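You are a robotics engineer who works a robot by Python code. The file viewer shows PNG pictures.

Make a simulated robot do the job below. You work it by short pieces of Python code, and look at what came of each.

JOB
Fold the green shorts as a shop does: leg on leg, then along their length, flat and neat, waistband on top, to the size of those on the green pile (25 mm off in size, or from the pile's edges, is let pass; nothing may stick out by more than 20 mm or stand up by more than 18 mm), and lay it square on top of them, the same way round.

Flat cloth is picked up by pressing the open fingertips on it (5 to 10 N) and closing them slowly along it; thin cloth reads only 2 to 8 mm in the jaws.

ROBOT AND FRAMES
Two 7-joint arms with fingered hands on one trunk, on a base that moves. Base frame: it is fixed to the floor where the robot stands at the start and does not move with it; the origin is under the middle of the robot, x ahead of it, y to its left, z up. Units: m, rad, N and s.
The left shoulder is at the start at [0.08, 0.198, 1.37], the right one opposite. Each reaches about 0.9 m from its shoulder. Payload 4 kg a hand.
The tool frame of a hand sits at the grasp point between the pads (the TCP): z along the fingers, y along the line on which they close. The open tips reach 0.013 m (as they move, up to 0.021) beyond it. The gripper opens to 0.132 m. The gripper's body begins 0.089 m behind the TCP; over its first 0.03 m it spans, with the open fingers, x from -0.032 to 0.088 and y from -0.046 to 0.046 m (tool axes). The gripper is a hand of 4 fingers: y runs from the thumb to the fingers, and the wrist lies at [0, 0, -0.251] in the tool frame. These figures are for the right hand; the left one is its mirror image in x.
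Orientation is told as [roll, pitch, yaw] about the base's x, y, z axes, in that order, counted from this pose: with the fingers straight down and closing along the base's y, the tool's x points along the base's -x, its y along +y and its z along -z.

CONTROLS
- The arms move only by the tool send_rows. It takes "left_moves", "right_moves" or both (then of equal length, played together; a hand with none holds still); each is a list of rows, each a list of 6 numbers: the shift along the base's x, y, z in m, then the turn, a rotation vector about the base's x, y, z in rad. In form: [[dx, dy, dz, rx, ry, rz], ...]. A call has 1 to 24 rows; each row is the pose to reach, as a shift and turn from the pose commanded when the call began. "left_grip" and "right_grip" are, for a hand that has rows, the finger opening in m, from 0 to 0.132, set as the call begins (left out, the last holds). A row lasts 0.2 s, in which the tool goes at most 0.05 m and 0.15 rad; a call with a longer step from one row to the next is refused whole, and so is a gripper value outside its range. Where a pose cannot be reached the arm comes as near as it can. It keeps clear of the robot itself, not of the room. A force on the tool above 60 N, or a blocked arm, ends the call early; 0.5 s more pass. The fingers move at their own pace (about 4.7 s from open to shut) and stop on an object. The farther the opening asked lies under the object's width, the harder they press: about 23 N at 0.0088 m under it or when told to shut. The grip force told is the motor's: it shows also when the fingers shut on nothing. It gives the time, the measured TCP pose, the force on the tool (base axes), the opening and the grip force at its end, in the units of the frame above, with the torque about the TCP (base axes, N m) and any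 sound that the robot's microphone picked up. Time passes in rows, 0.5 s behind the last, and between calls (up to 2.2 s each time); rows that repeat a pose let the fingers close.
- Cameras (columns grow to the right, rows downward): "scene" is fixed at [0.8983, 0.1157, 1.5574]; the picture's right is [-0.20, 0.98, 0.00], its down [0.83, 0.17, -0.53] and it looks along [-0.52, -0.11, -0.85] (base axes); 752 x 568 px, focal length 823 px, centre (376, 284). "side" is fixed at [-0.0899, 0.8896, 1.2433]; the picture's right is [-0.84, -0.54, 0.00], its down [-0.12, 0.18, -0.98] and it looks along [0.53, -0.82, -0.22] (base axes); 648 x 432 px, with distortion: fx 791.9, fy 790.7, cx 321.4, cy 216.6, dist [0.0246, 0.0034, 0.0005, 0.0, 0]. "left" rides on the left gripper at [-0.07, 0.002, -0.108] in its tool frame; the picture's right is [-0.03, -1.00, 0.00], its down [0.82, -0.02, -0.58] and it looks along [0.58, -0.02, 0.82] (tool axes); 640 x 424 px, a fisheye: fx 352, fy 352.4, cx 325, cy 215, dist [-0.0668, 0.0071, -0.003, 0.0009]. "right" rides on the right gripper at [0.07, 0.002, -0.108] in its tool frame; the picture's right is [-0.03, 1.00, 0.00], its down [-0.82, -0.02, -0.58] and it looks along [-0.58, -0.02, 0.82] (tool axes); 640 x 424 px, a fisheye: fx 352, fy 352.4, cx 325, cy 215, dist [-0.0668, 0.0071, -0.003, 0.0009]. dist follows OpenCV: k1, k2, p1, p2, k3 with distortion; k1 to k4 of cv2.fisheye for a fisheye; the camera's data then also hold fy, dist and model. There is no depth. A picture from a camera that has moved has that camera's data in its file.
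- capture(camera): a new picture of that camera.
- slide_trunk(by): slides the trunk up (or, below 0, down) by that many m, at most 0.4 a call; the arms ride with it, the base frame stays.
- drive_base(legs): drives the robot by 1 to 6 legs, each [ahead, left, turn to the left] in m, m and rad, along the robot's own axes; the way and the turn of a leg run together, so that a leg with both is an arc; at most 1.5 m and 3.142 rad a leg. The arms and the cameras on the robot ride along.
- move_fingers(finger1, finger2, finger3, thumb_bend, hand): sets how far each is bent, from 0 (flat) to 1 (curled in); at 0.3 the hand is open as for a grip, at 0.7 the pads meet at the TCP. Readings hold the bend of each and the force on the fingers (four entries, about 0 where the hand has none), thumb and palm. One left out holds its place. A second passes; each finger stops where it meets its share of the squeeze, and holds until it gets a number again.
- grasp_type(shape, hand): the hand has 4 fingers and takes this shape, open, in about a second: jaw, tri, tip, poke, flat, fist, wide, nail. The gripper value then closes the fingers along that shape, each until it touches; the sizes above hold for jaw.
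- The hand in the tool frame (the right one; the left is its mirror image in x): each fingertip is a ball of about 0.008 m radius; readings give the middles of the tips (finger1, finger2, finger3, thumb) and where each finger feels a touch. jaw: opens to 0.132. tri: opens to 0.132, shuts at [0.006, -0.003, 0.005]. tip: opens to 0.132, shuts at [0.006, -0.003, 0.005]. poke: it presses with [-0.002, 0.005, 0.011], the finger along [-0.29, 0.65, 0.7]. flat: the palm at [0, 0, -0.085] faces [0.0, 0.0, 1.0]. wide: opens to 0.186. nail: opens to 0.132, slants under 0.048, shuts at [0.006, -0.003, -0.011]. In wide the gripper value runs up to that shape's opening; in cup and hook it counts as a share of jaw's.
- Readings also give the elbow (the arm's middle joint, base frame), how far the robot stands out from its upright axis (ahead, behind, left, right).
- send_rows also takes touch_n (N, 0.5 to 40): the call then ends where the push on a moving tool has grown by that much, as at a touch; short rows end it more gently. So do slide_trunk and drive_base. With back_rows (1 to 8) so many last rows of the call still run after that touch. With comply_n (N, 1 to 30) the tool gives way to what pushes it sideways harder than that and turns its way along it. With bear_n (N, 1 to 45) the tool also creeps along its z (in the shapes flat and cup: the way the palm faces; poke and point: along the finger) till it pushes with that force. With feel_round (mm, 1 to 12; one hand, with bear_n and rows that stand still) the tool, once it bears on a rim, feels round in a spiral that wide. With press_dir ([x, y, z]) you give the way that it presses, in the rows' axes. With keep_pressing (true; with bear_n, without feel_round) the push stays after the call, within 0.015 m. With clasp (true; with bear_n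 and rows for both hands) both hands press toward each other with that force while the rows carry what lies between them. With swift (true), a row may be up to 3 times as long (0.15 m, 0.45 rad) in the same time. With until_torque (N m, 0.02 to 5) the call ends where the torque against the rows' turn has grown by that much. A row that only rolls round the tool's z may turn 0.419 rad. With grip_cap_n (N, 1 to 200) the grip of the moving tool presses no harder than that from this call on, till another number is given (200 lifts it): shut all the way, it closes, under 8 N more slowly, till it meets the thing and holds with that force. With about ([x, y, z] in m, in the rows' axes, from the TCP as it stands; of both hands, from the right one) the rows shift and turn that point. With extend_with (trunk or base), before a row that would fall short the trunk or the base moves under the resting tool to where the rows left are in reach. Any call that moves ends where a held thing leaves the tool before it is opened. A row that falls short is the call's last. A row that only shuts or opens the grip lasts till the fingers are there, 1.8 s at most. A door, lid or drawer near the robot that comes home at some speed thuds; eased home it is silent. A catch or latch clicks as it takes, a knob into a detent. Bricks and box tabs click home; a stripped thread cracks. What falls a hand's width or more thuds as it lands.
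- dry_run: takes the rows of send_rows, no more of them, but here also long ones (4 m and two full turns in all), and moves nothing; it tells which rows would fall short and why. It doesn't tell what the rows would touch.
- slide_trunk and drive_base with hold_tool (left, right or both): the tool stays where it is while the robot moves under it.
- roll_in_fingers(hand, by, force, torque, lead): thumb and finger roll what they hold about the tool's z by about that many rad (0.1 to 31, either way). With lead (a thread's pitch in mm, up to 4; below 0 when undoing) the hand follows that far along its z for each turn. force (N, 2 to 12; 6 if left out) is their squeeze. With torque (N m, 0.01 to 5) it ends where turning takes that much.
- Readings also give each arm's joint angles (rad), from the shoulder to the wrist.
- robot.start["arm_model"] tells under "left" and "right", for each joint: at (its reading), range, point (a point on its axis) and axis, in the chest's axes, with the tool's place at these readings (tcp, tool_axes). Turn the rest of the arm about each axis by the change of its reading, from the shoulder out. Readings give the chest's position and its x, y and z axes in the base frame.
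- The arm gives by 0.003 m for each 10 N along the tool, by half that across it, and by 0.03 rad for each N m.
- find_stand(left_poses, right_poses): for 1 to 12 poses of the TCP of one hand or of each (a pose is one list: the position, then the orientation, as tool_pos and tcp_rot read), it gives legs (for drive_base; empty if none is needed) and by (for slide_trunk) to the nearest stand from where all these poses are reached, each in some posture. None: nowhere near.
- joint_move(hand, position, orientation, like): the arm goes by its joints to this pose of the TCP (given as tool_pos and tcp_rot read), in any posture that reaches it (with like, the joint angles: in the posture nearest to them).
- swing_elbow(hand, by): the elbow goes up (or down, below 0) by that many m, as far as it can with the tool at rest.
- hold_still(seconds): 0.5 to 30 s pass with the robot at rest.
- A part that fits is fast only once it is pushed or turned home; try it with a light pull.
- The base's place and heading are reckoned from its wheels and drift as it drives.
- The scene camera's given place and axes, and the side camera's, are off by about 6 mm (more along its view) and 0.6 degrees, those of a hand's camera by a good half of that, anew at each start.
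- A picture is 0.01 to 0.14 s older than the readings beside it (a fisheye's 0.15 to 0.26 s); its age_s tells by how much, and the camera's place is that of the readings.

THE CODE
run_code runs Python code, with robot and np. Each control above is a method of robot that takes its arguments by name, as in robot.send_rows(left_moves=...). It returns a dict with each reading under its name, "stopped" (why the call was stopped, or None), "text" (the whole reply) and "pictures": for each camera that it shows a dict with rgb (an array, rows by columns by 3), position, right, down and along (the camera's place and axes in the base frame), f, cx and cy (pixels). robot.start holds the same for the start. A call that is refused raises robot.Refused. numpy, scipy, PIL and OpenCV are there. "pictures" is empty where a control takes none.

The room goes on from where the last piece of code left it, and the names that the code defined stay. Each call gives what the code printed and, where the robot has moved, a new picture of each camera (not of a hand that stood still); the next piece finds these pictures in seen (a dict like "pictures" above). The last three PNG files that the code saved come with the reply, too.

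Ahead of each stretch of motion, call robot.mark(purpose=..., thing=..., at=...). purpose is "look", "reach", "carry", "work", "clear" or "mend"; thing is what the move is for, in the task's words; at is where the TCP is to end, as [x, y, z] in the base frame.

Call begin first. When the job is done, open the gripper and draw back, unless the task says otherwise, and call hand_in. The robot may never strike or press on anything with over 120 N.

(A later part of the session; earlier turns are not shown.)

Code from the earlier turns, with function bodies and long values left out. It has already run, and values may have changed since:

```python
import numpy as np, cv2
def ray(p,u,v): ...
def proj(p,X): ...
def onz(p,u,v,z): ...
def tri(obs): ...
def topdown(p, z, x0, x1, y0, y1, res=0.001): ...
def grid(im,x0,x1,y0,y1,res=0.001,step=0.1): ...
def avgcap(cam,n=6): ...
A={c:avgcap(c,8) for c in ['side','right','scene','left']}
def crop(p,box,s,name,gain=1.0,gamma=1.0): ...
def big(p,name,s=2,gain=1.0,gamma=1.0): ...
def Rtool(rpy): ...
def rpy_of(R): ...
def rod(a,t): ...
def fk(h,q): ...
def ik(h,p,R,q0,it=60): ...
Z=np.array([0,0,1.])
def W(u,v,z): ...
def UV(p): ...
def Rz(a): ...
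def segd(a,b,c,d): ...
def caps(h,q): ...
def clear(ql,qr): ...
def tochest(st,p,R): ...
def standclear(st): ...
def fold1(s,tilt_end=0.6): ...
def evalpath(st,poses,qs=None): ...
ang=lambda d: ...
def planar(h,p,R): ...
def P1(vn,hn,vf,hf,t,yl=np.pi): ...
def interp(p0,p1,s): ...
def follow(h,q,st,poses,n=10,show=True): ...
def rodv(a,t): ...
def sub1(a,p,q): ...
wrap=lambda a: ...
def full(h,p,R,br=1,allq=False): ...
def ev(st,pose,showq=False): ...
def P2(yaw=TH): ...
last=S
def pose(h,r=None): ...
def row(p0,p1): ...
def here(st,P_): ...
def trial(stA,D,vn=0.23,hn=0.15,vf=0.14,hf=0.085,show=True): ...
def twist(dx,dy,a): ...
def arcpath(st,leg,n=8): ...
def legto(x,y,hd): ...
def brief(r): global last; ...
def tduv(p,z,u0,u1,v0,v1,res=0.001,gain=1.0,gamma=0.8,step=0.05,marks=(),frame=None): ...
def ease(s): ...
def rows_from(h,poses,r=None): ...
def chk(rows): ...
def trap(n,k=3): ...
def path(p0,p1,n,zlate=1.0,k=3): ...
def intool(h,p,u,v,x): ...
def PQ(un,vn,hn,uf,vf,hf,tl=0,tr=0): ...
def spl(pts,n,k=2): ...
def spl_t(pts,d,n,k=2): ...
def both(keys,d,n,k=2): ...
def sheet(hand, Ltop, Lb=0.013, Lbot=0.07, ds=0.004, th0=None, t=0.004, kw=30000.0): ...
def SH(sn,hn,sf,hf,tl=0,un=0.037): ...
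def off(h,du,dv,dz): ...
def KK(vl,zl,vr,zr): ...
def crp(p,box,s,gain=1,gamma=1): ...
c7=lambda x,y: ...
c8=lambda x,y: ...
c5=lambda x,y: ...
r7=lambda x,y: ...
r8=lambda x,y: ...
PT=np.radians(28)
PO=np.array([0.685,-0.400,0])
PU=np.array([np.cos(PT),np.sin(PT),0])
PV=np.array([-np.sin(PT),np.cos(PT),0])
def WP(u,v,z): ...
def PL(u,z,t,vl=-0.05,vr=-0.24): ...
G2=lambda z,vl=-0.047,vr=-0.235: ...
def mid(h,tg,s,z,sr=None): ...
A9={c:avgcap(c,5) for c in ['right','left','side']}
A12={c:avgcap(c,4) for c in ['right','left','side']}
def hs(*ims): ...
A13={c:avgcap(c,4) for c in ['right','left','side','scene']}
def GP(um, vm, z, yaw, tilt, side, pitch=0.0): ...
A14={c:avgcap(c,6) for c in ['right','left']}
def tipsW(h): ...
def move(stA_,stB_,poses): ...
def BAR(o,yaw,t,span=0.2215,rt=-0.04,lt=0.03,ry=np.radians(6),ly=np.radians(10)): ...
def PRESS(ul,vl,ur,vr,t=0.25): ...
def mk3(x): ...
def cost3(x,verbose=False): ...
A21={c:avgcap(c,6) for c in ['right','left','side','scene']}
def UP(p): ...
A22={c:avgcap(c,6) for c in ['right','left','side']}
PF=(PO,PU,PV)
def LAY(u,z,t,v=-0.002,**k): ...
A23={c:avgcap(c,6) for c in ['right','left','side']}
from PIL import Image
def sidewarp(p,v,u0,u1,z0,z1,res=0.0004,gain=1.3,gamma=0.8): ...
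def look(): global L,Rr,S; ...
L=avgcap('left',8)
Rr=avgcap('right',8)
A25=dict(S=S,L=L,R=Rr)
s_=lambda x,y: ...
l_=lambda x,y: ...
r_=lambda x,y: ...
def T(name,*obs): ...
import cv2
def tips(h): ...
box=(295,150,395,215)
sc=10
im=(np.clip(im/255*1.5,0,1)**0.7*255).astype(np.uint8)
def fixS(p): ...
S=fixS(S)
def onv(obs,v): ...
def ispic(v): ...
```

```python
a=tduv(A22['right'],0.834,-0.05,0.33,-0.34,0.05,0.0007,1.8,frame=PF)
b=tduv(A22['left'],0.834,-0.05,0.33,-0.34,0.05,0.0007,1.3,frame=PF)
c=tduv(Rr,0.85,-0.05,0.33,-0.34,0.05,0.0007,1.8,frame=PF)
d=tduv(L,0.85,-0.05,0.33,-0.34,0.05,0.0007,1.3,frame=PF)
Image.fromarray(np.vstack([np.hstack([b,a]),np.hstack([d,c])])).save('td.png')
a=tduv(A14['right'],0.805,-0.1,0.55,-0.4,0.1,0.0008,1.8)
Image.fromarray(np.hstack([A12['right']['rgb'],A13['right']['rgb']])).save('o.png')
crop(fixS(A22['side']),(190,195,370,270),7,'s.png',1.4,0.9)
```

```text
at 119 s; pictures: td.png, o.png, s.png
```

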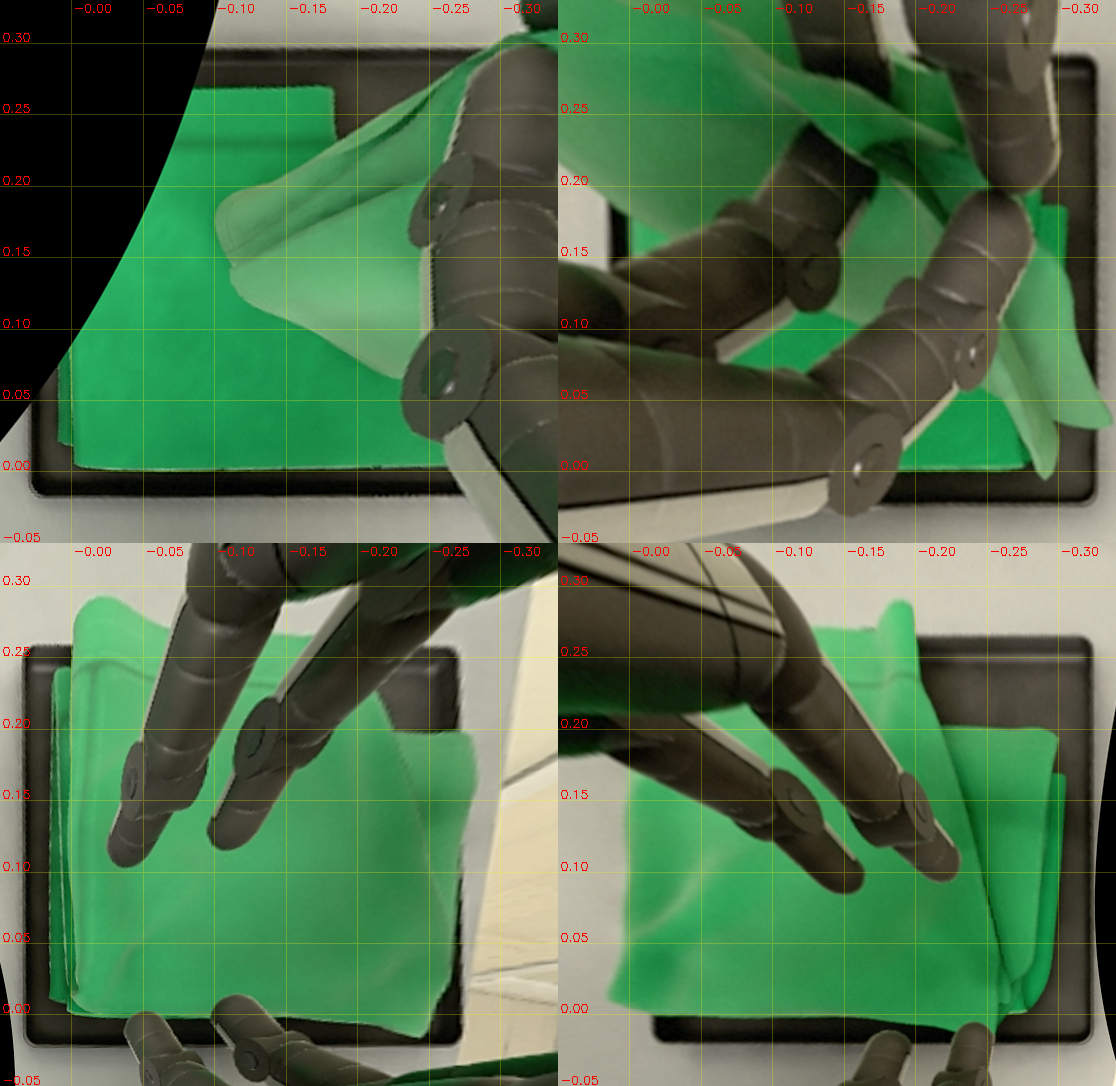

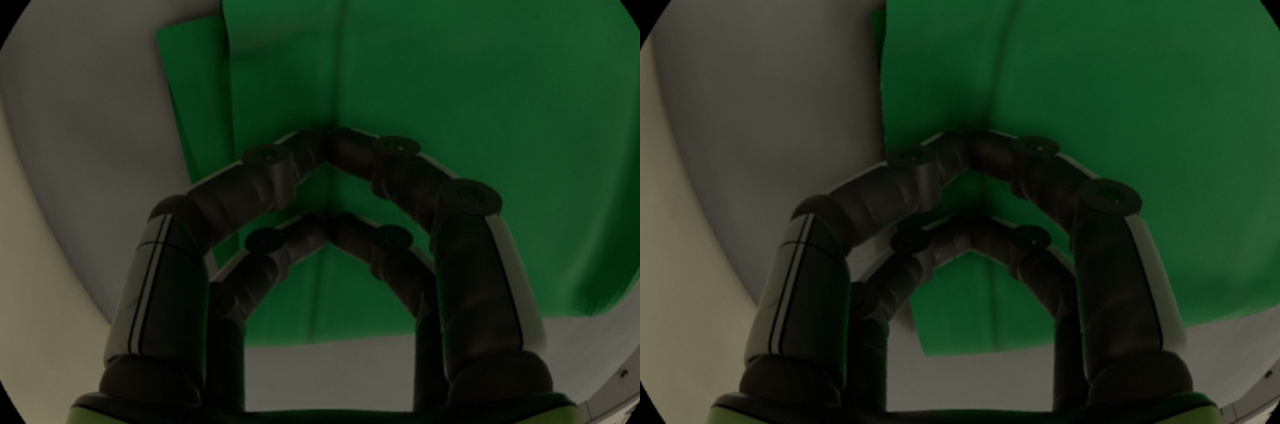

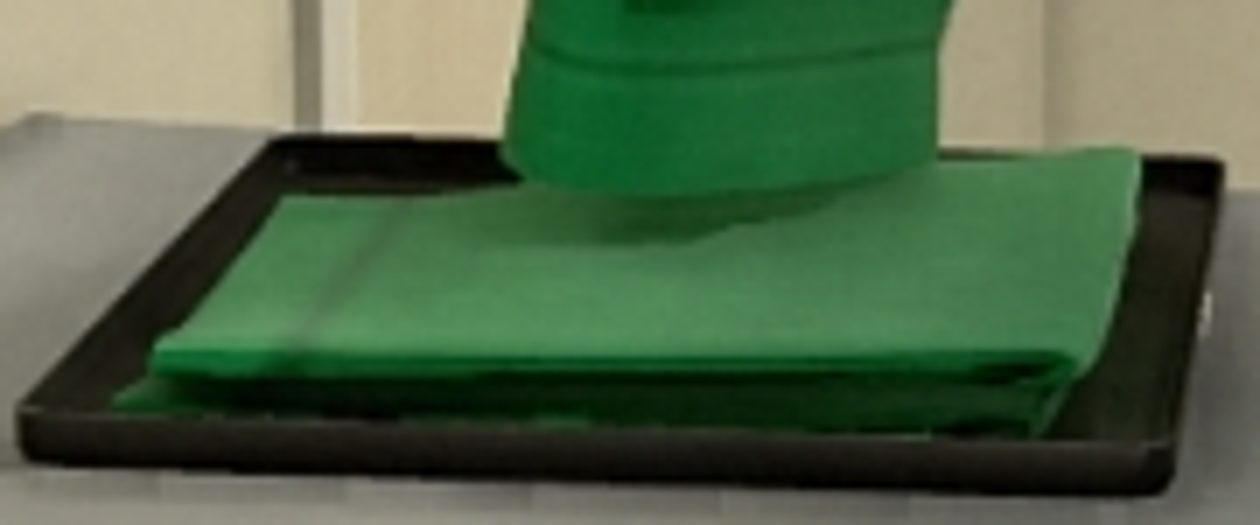

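```python
ims=[]
for A_ in (A9,A14):
    ims.append(np.hstack([np.clip((A_['left']['rgb']/255*1.4)**0.8,0,1),np.clip((A_['right']['rgb']/255*2.0)**0.8,0,1)]))
Image.fromarray((np.vstack(ims)*255).astype(np.uint8)).save('o.png')
Image.fromarray(np.hstack([A['scene']['rgb'],A13['scene']['rgb']])).save('sc.png')
ims=[]
for A_ in (A21,A23):
    ims.append(np.hstack([np.clip((A_['left']['rgb']/255*1.4)**0.8,0,1),np.clip((A_['right']['rgb']/255*2.0)**0.8,0,1)]))
Image.fromarray((np.vstack(ims)*255).astype(np.uint8)).save('o2.png')
```

```text
at 119 s; pictures: o.png, sc.png, o2.png
```

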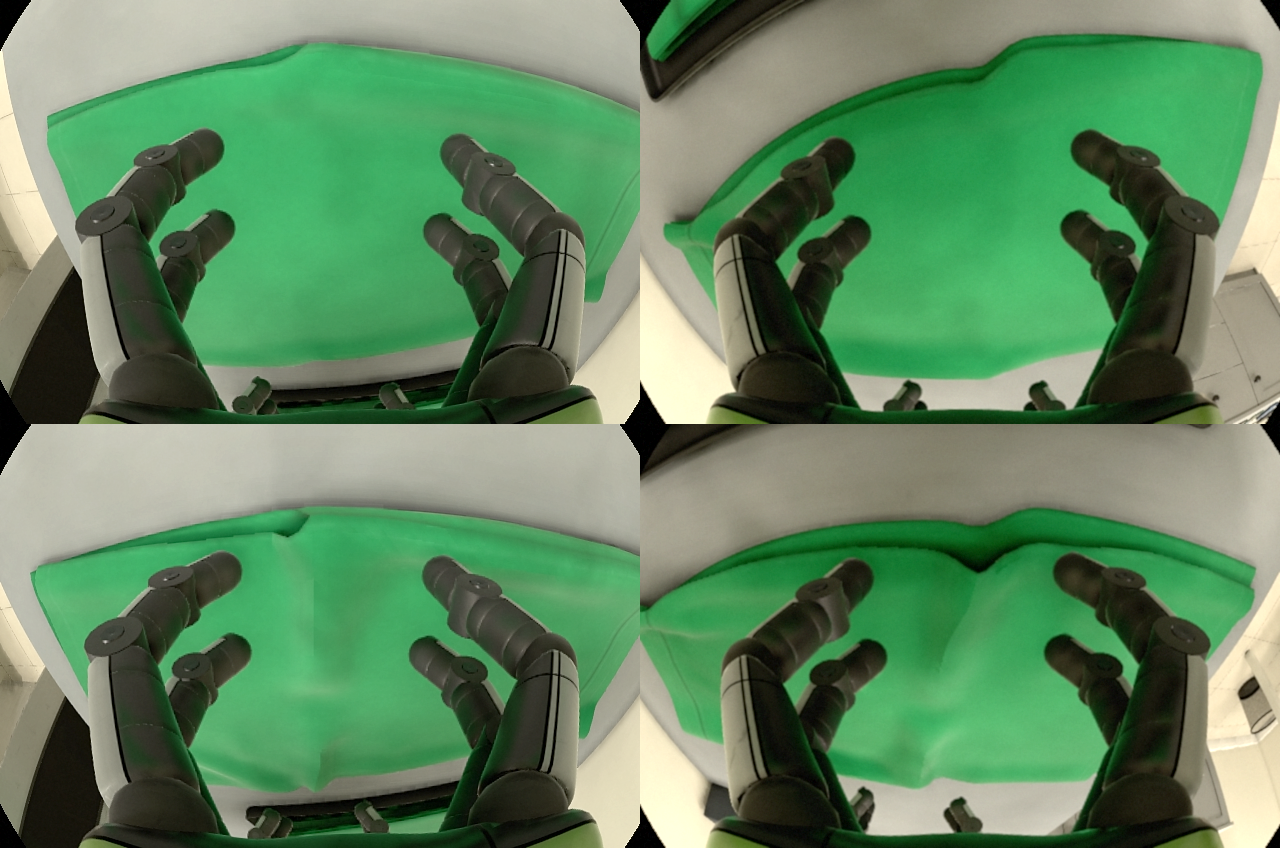

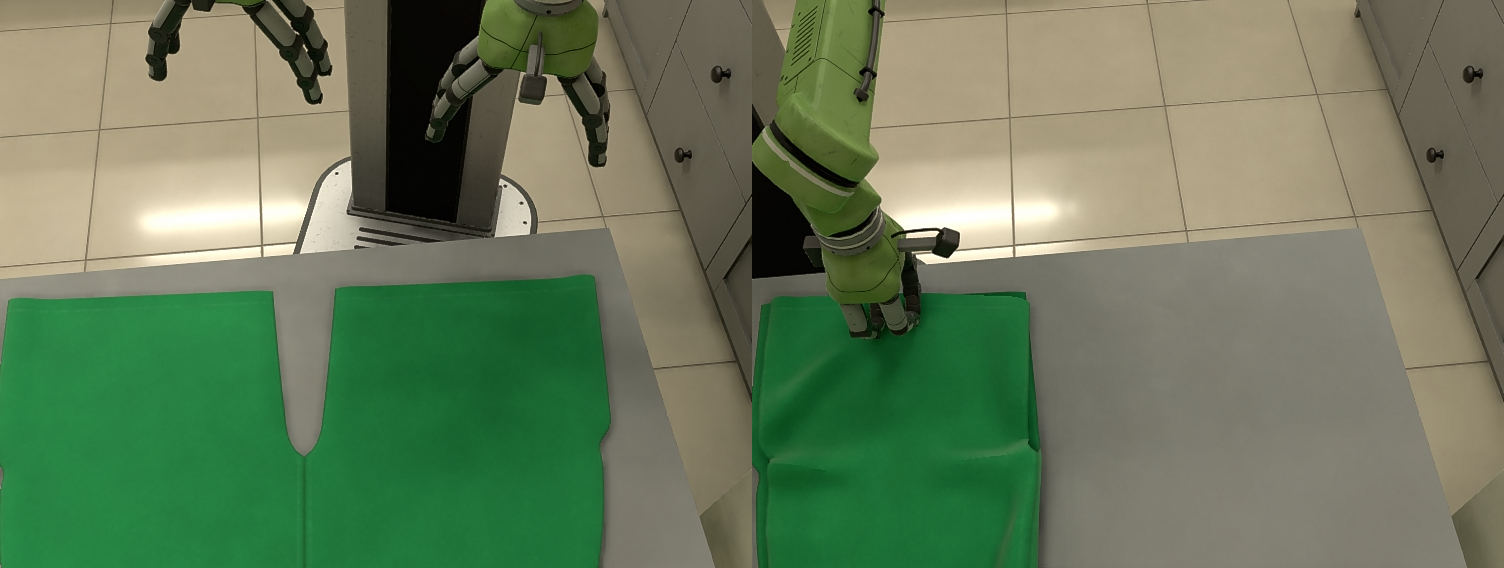

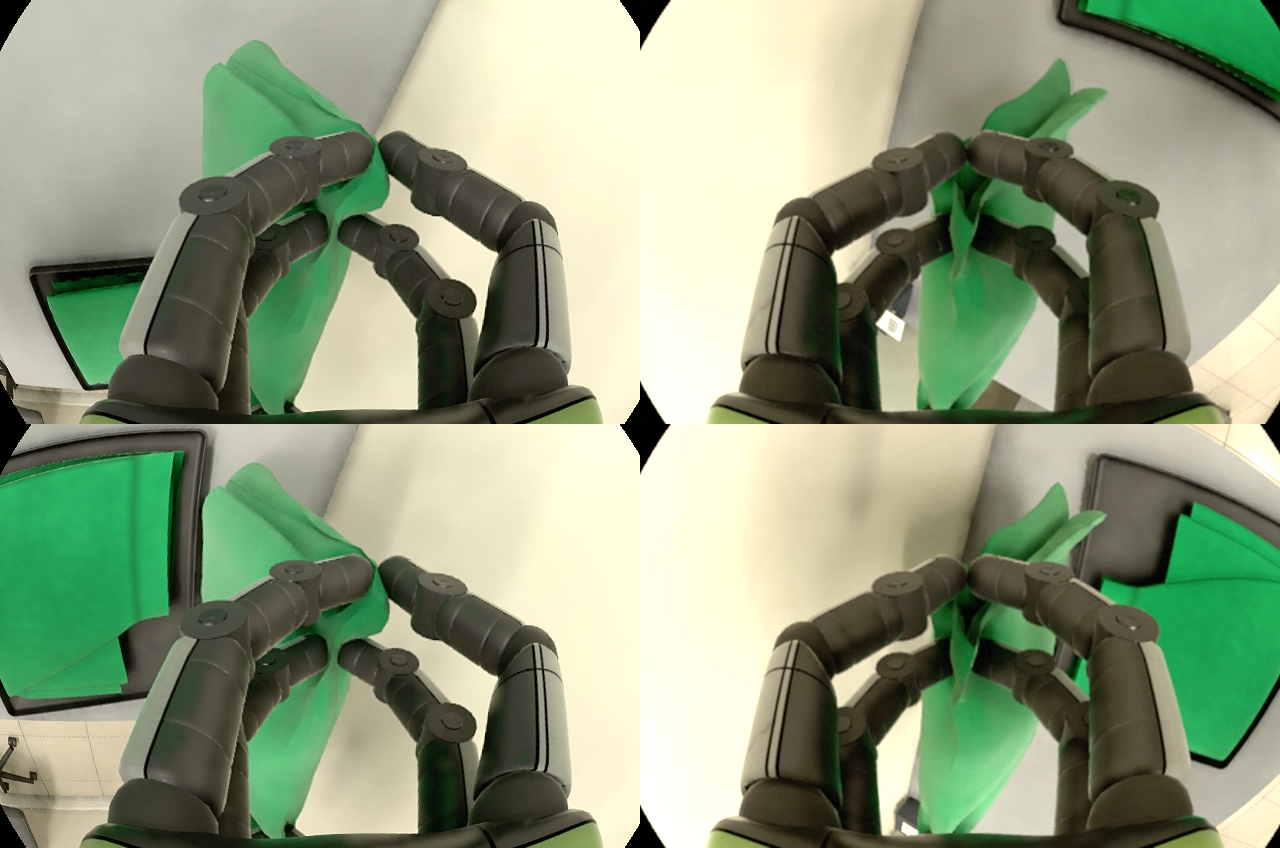

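```python
def PP(ul,vl,zl,ur,vr,zr,t=0.25,ly=np.radians(8),ry=np.radians(4),tr=None):
    tr=t if tr is None else tr
    RL_=rod(PV,-t)@Rtool([0,0,PT+np.pi/2+ly]); RR_=rod(PV,-tr)@Rtool([0,0,PT+np.pi/2+ry])
    return [(WP(ul,vl,zl),RL_),(WP(ur,vr,zr),RR_)]
from scipy.spatial.transform import Rotation as Rot
def onerow(h,P_):
    p,R=pose(h); return [list(map(float,np.r_[P_[0]-p,Rot.from_matrix(P_[1]@R.T).as_rotvec()]))]
for t in (0.15,0.25,0.35):
    k=PP(0.25,-0.028,0.853,0.26,-0.182,0.853,t)
    print(t,robot.dry_run(left_moves=onerow('left',k[0]),right_moves=onerow('right',k[1]))['text'][:600],'\n')
```

```text
0.15 left hand would fall short: row 1 (row 1: the arm is stretched; short by 0.028 m and 0.017 rad; the last pose is in reach with the trunk moved by -0.1 m; with extend_with the robot looks for a place from which the rows are in reach)
right hand would fall short: row 1 (row 1: the arm is stretched; short by 0.017 m and 0.0 rad; the last pose is in reach with the trunk moved by -0.05 m; with extend_with the robot looks for a place from which the rows are in reach)
left fingertips at the last pose, as now bent (base frame): [[0.882, -0.312, 0.842], [0.903, -0.342, 0.843], [0.957, -0.302, 0.853], [ 

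0.25 left hand would fall short: row 1 (row 1: the arm is stretched; short by 0.01 m and 0.0 rad; the last pose is in reach with the trunk moved by -0.05 m; with extend_with the robot looks for a place from which the rows are in reach)
left fingertips at the last pose, as now bent (base frame): [[0.883, -0.312, 0.839], [0.904, -0.341, 0.84], [0.957, -0.302, 0.857], [0.936, -0.272, 0.856]]
right fingertips at the last pose, as now bent (base frame): [[0.983, -0.471, 0.839], [0.964, -0.44, 0.839], [1.019, -0.405, 0.855], [1.039, -0.436, 0.855]] 

0.35 every row is in reach
left fingertips at the last pose, as now bent (base frame): [[0.885, -0.311, 0.836], [0.906, -0.34, 0.837], [0.957, -0.302, 0.861], [0.935, -0.272, 0.859]]
right fingertips at the last pose, as now bent (base frame): [[0.984, -0.47, 0.836], [0.965, -0.44, 0.836], [1.019, -0.405, 0.859], [1.039, -0.437, 0.859]]
at 119 s; pictures: scene, side
```

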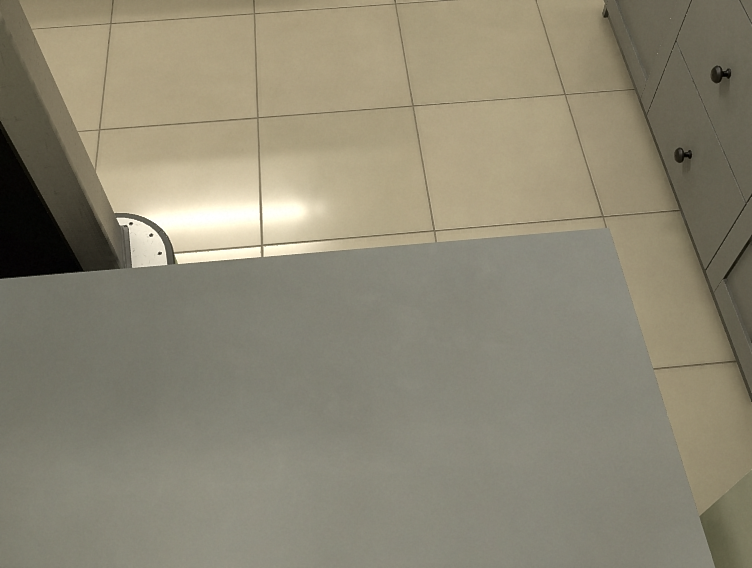

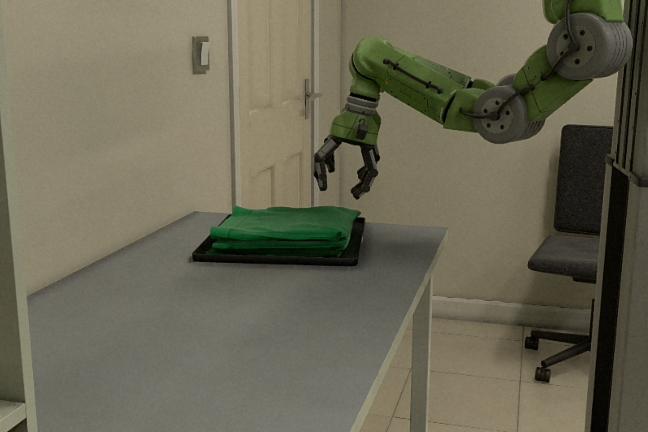

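```python
tgt=PP(0.246,-0.028,0.888,0.238,-0.183,0.888,0.29)
robot.mark(purpose='reach',thing='waistband of the folded green shorts, to pat it flat',at=list(map(float,tgt[0][0])))
r=robot.slide_trunk(by=-0.045); brief(r)
keys=[PP(0.14,-0.028,0.910,0.135,-0.215,0.910,0.27),PP(0.228,-0.028,0.901,0.22,-0.187,0.901,0.285),tgt]
lm,rm=both(keys,[0,0.5,0.87,1],11,2)
d=robot.dry_run(left_moves=lm,right_moves=rm); print(d['text'][:300])
if d['text'].startswith('every'):
    r=robot.send_rows(left_moves=lm,right_moves=rm,left_grip=0.0,right_grip=0.0); brief(r)
def look():
    global S,L,Rr
    S=fixS(avgcap('side',10)); L=avgcap('left',3); Rr=avgcap('right',4)
    Image.fromarray(sidewarp(S,-0.015,-0.06,0.36,0.79,0.94)).save('sw.png')
    f=lambda p,g:(np.clip(p['rgb']/255*g,0,1)**0.9*255).astype(np.uint8)
    Image.fromarray(np.hstack([f(L,1.3),f(Rr,1.9)])).save('h.png')
    for h in ('left','right'): print(h,UP(pose(h)[0]),[UP(x) for x in tips(h)])
look()
```

```text
t 120.0 stopped None base [0.2878, -0.6082, 0.437] chest z 1.3442
  left pos [0.7105, -0.417, 0.9033] uv [ 0.1531 -0.4125  0.9033] rot [-0.241, 0.005, 2.234] F [1.8, 0.2, -1.0] w 0.052 gf 0.1 ff [0.0, 0.0, 0.0, 0.1, 0.0, 0.1] q [-0.586, -0.227, 0.866, 1.316, 2.176, 2.224, -0.033]
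  right pos [0.8154, -0.6129, 0.9023] uv [ 0.2056 -0.6284  0.9023] rot [-0.248, 0.07, 2.155] F [2.6, 2.1, 0.9] w 0.0522 gf 0.1 ff [0.0, 0.0, 0.0, 0.0, 0.0, 0.0] q [0.065, -0.51, 1.03, 1.419, 2.424, 2.073, -0.922]
steps (np.float64(0.0289), np.float64(0.0157)) (np.float64(0.0294), np.float64(0.0173))
every row is in reach
left fingertips at the last pose, as now bent (base frame): [[0.881, -0.313, 0.872], [0.902, -0.342, 0.874], [0.954, -0.303, 0.893], [0.932, -0.273, 0.892]]
right fingertips at the last pose, as now bent (base frame): [[0.964, -0.482, 0.873], [0.945, -0.451, 0.873], [1.0, -0.41
t 122.7 stopped None base [0.2877, -0.6082, 0.437] chest z 1.3442
  left pos [0.9164, -0.309, 0.8876] uv [ 0.3795 -0.3595  0.8876] rot [-0.286, 0.04, 2.192] F [0.7, 0.2, -2.6] w 0.0 gf 3.2 ff [0.0, 0.1, 0.1, 0.0, 0.1, 0.0] q [-0.347, 0.7, 0.286, 0.63, 2.55, 1.607, 0.066]
  right pos [0.9812, -0.4496, 0.8876] uv [ 0.407  -0.5118  0.8876] rot [-0.283, 0.014, 2.126] F [0.6, -1.9, -0.9] w 0.0 gf 7.1 ff [0.0, 0.0, 0.1, 0.1, 0.0, 0.1] q [-0.08, 0.466, 0.511, 0.716, 2.625, 1.686, -0.548]
left [ 0.247  -0.0283  0.8876] [array([ 0.2398, -0.0112,  0.879 ]), array([ 0.2449, -0.0472,  0.8808]), array([ 0.2569, -0.0453,  0.8857]), array([ 0.2507, -0.0092,  0.8826])]
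right [ 0.2382 -0.1829  0.8876] [array([ 0.2341, -0.2014,  0.8797]), array([ 0.2329, -0.1654,  0.8801]), array([ 0.2461, -0.1641,  0.8835]), array([ 0.2463, -0.2015,  0.8849])]
at 123 s; pictures: scene, right, left, side, sw.png, h.png
```

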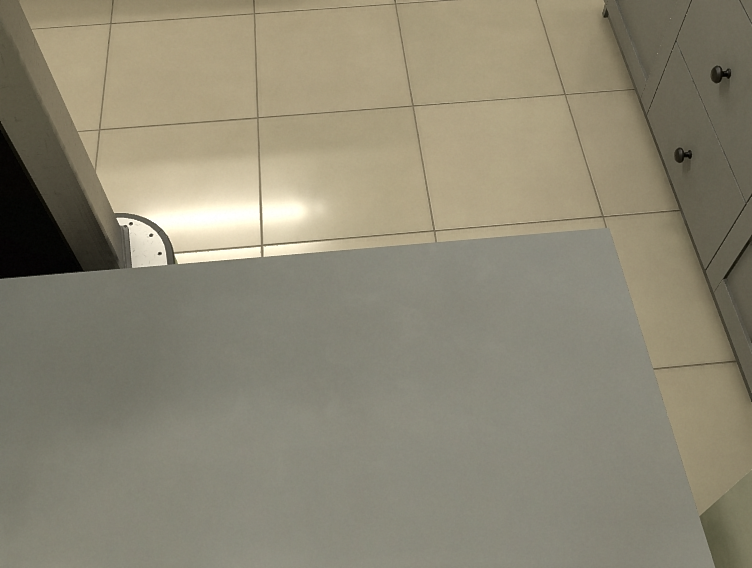

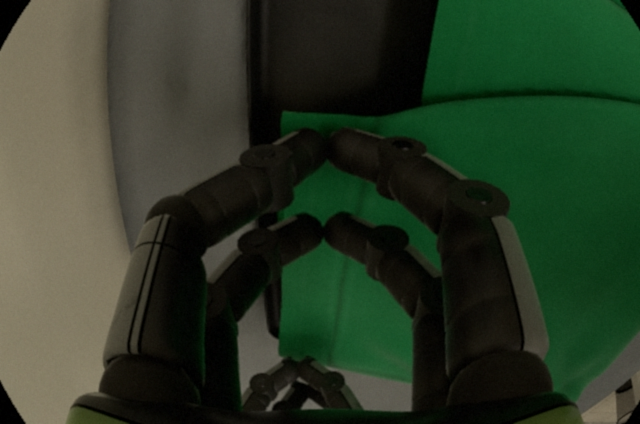

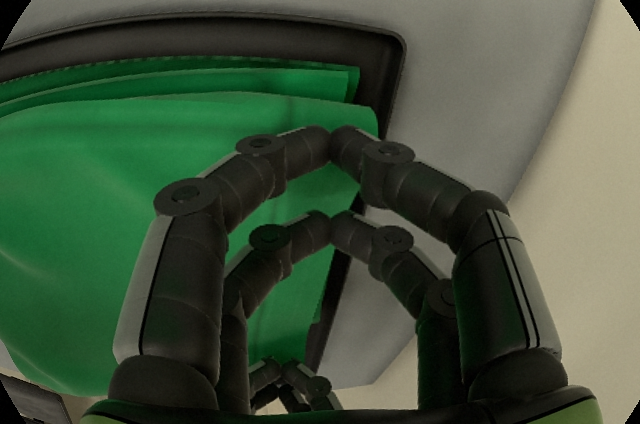

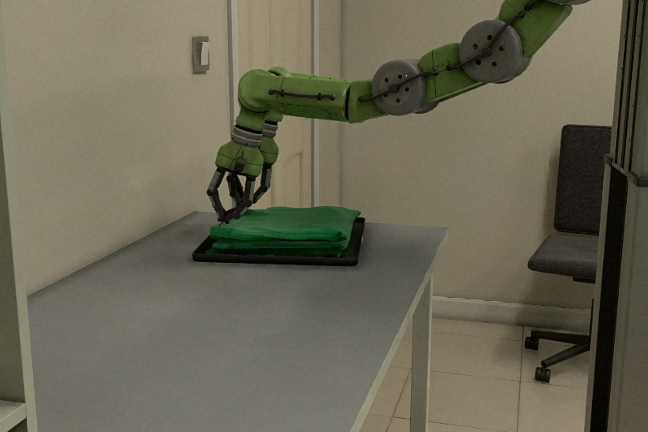

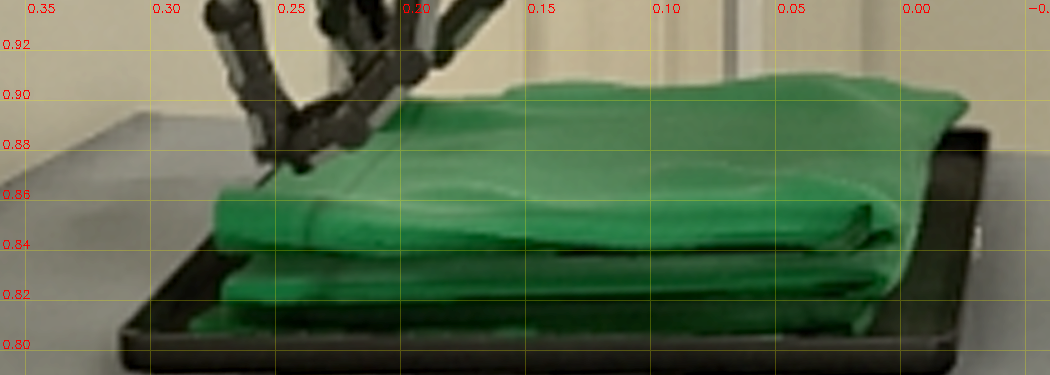

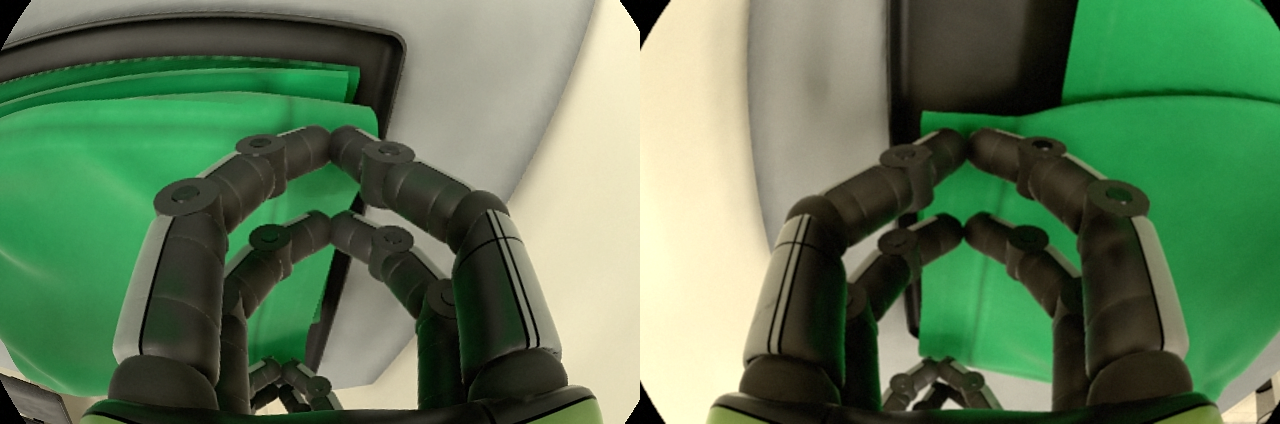

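```python
A26=dict(S=S,L=L,R=Rr)
T('waist corner',(A25['R'],70+50/3-0.5,10+422/3-0.5),(Rr,281,111))
T('waist corner 3',(A25['R'],70+50/3-0.5,10+422/3-0.5),(Rr,281,111),(A25['S'],190+322/7-0.5,195+72/7-0.5))
T('hem meets',(A25['R'],70+203/3-0.5,10+385/3-0.5),(Rr,421,104))
a=tduv(L,0.852,0.1,0.33,-0.22,0.05,0.0004,1.3,frame=PF,step=0.02)
b=tduv(Rr,0.858,0.1,0.33,-0.3,-0.05,0.0004,1.9,frame=PF,step=0.02)
Image.fromarray(np.hstack([a,b])).save('td.png')
crop(L,(220,40,420,380),3,'l.png',1.3)
```

```text
waist corner [ 0.2651 -0.2067  0.8654] [0.0008, 0.0008]
waist corner 3 [ 0.2613 -0.2081  0.8677] [0.0009, 0.0027, 0.0028]
hem meets [ 0.2101 -0.2131  0.8431] [0.0006, 0.0006]
at 123 s; pictures: td.png, l.png
```

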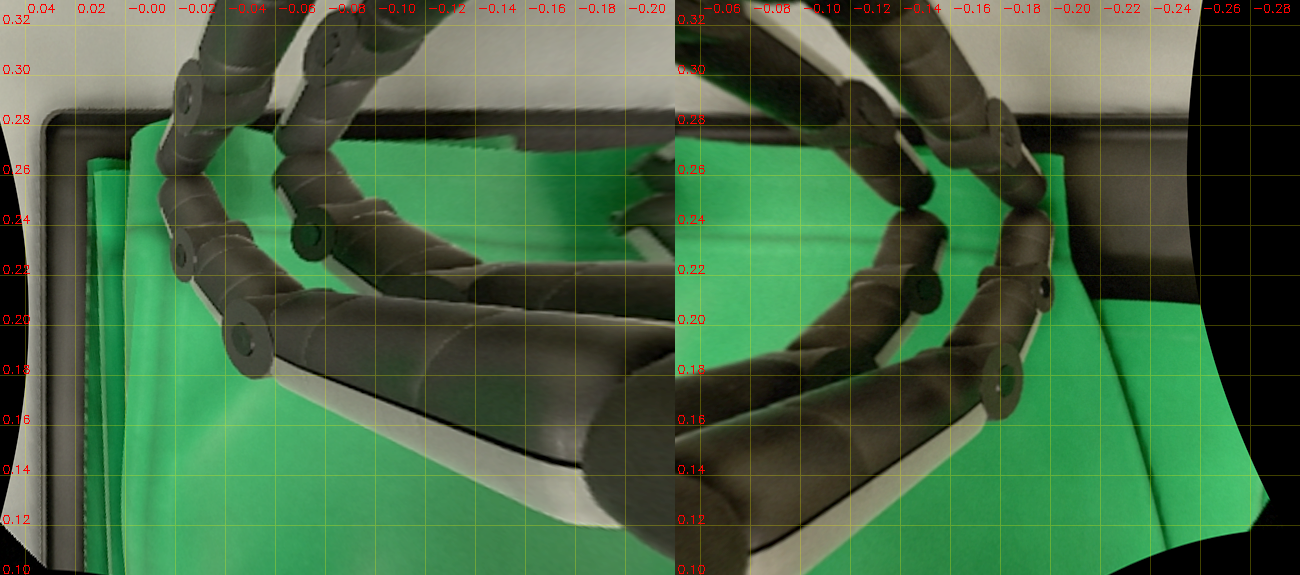

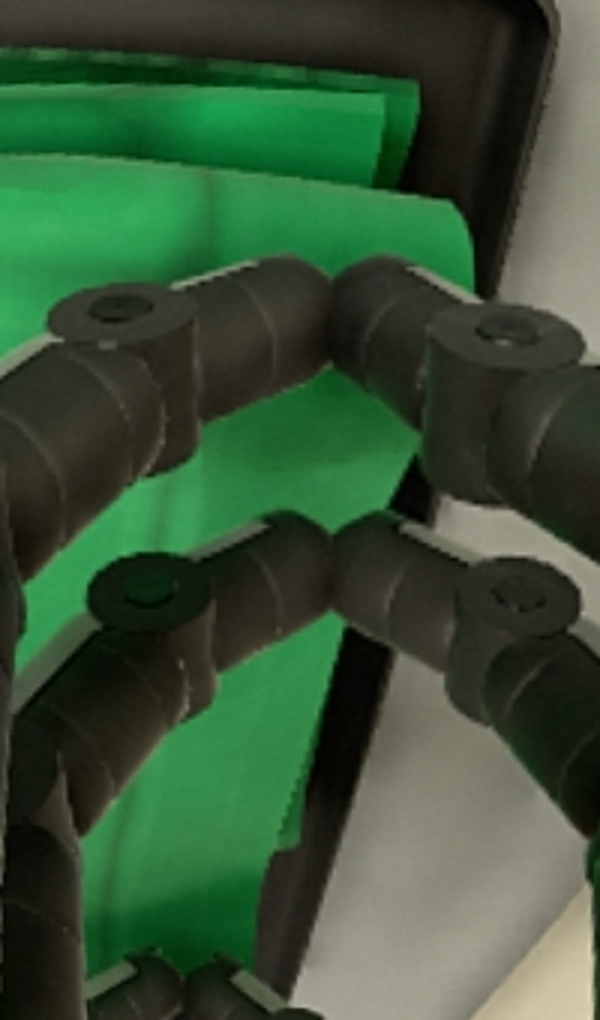

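```python
def rel(du,dv,dz): return list(map(float,du*PU+dv*PV+dz*Z))+[0,0,0]
robot.mark(purpose='work',thing='pat and smooth the waistband of the folded green shorts flat',at=list(map(float,WP(0.25,-0.029,0.855))))
f=[0.2,0.5,0.8,1.0]
lm=[rel(0.003*min(1,2*x),-0.0005,-0.027*x) for x in f]
rm=[rel(0.006*min(1,2*x),0.001,-0.027*x) for x in f]
r=robot.send_rows(left_moves=lm,right_moves=rm); brief(r)
g=[0,0,0,0.2,0.5,0.8,1,1]
r=robot.send_rows(left_moves=[rel(0,0,0) for x in g],right_moves=[rel(0.014*x,0.0,0) for x in g],bear_n=4,press_dir=[0,0,-1]); brief(r)
look()
```

```text
t 124.0 stopped None base [0.2878, -0.6082, 0.437] chest z 1.3442
  left pos [0.9189, -0.3075, 0.8604] uv [ 0.3823 -0.3586  0.8604] rot [-0.286, 0.04, 2.192] F [-3.0, 1.3, -3.5] w 0.0 gf 23.3 ff [0.1, 0.1, 0.1, 0.1, 0.0, 0.0] q [-0.346, 0.768, 0.185, 0.565, 2.597, 1.482, 0.124]
  right pos [0.9861, -0.4458, 0.8606] uv [ 0.4127 -0.5094  0.8606] rot [-0.284, 0.014, 2.126] F [0.7, 1.0, 1.9] w 0.0 gf 22.5 ff [0.0, 0.1, 0.0, 0.0, 0.0, 0.0] q [-0.082, 0.529, 0.414, 0.661, 2.672, 1.571, -0.496]
t 125.8 stopped None base [0.2877, -0.6082, 0.437] chest z 1.3442
  left pos [0.9199, -0.3078, 0.8549] uv [ 0.3832 -0.3592  0.8549] rot [-0.29, 0.038, 2.192] F [-3.8, 0.3, 4.8] w 0.0 gf 22.9 ff [0.0, 0.1, 0.0, 0.0, 0.0, 0.0] q [-0.346, 0.805, 0.143, 0.534, 2.609, 1.438, 0.147]
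  right pos [0.9977, -0.4395, 0.8572] uv [ 0.4255 -0.5062  0.8572] rot [-0.283, 0.014, 2.126] F [0.7, 0.1, 1.7] w 0.0 gf 22.8 ff [0.1, 0.0, 0.0, 0.1, 0.0, 0.0] q [-0.08, 0.641, 0.325, 0.579, 2.702, 1.496, -0.468]
left [ 0.2507 -0.0289  0.8549] [array([ 0.2444, -0.0117,  0.8483]), array([ 0.2487, -0.0473,  0.8501]), array([ 0.2589, -0.0463,  0.8536]), array([ 0.2536, -0.0093,  0.8515])]
right [ 0.2576 -0.1817  0.8572] [array([ 0.2543, -0.2003,  0.851 ]), array([ 0.2539, -0.1643,  0.8516]), array([ 0.2622, -0.1638,  0.8548]), array([ 0.2628, -0.1999,  0.8549])]
at 126 s; pictures: scene, right, left, side, sw.png, h.png
```

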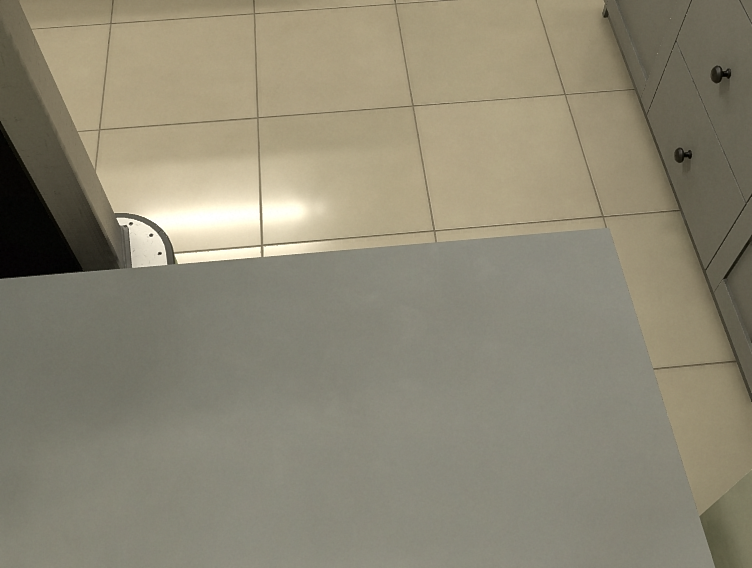

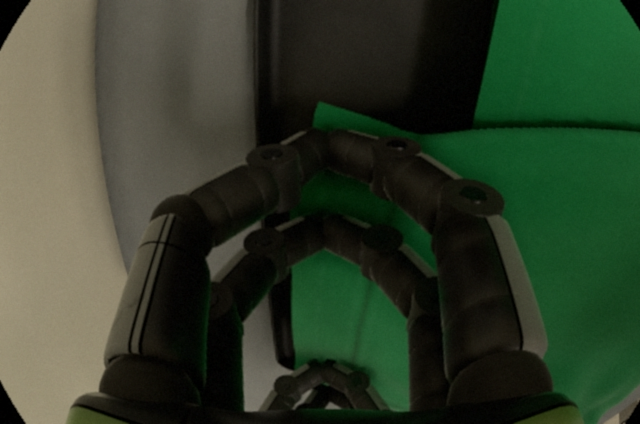

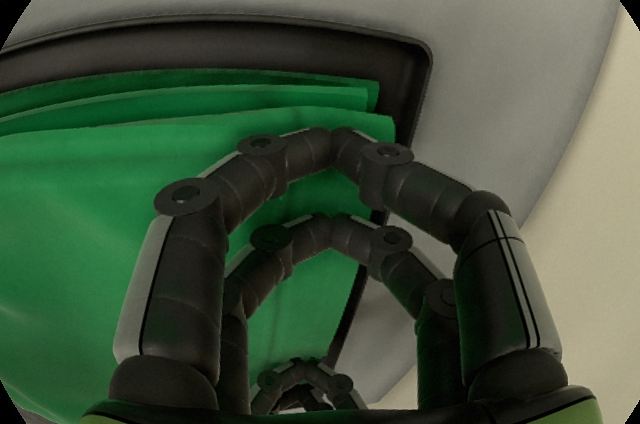

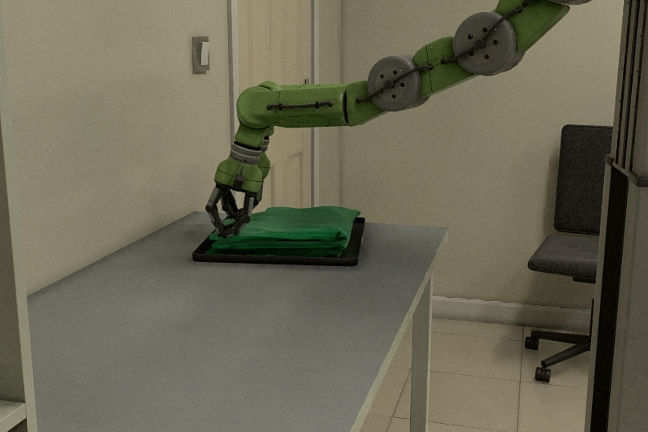

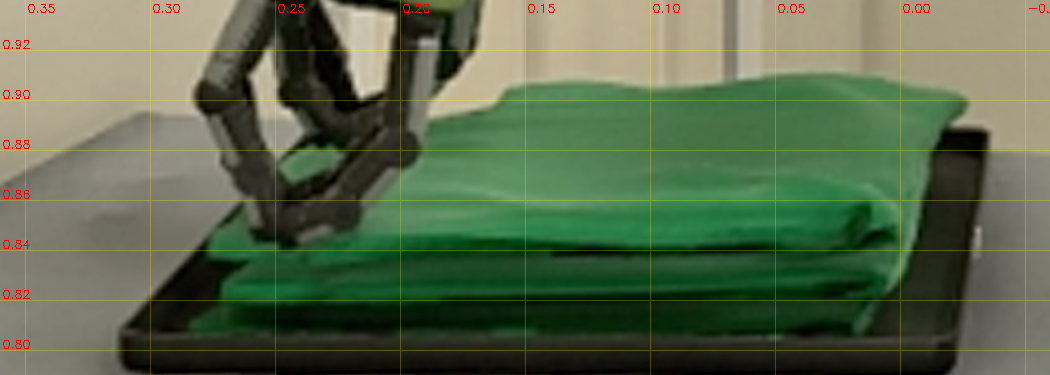

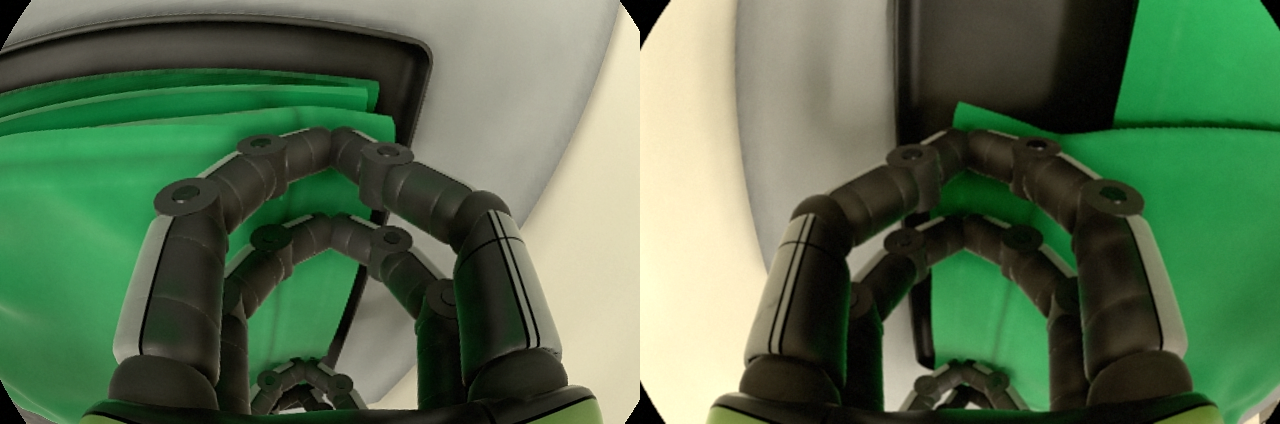

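```python
g=[0,0,0.2,0.5,0.8,1,1]
rm=[rel(0.012*x,0.001*x,0) for x in g]
d=robot.dry_run(right_moves=[rel(0.013,0.001,-0.005)]); print(d['text'][:200])
robot.mark(purpose='work',thing='pat and smooth the waistband of the folded green shorts flat',at=list(map(float,WP(0.27,-0.181,0.854))))
if d['text'].startswith('every'):
    r=robot.send_rows(right_moves=rm,bear_n=7,press_dir=[0,0,-1]); brief(r)
look()
```

```text
every row is in reach
right fingertips at the last pose, as now bent (base frame): [[1.015, -0.45, 0.845], [0.998, -0.418, 0.845], [1.005, -0.414, 0.849], [1.023, -0.446, 0.849]]
t 127.3 stopped None base [0.2877, -0.6082, 0.437] chest z 1.3443
  left pos [0.92, -0.3079, 0.855] uv [ 0.3832 -0.3593  0.855 ] rot [-0.292, 0.038, 2.192] F [-2.4, 1.8, 3.6] w 0.0 gf 23.6 ff [0.0, 0.1, 0.1, 0.1, 0.0, 0.1] q [-0.347, 0.808, 0.141, 0.532, 2.611, 1.435, 0.148]
  right pos [1.0083, -0.4327, 0.8541] uv [ 0.4375 -0.5022  0.8541] rot [-0.285, 0.012, 2.128] F [-2.8, -2.0, 5.4] w 0.0 gf 22.8 ff [0.0, 0.0, 0.0, 0.0, 0.0, 0.1] q [-0.08, 0.756, 0.229, 0.501, 2.735, 1.417, -0.442]
left [ 0.2507 -0.029   0.855 ] [array([ 0.2444, -0.0118,  0.8484]), array([ 0.2487, -0.0474,  0.8502]), array([ 0.2589, -0.0464,  0.8537]), array([ 0.2537, -0.0095,  0.8516])]
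right [ 0.2701 -0.1807  0.8541] [array([ 0.2669, -0.1993,  0.8479]), array([ 0.2663, -0.1624,  0.8491]), array([ 0.2755, -0.1622,  0.8515]), array([ 0.2754, -0.1989,  0.8517])]
at 127 s; pictures: scene, right, side, sw.png, h.png
```

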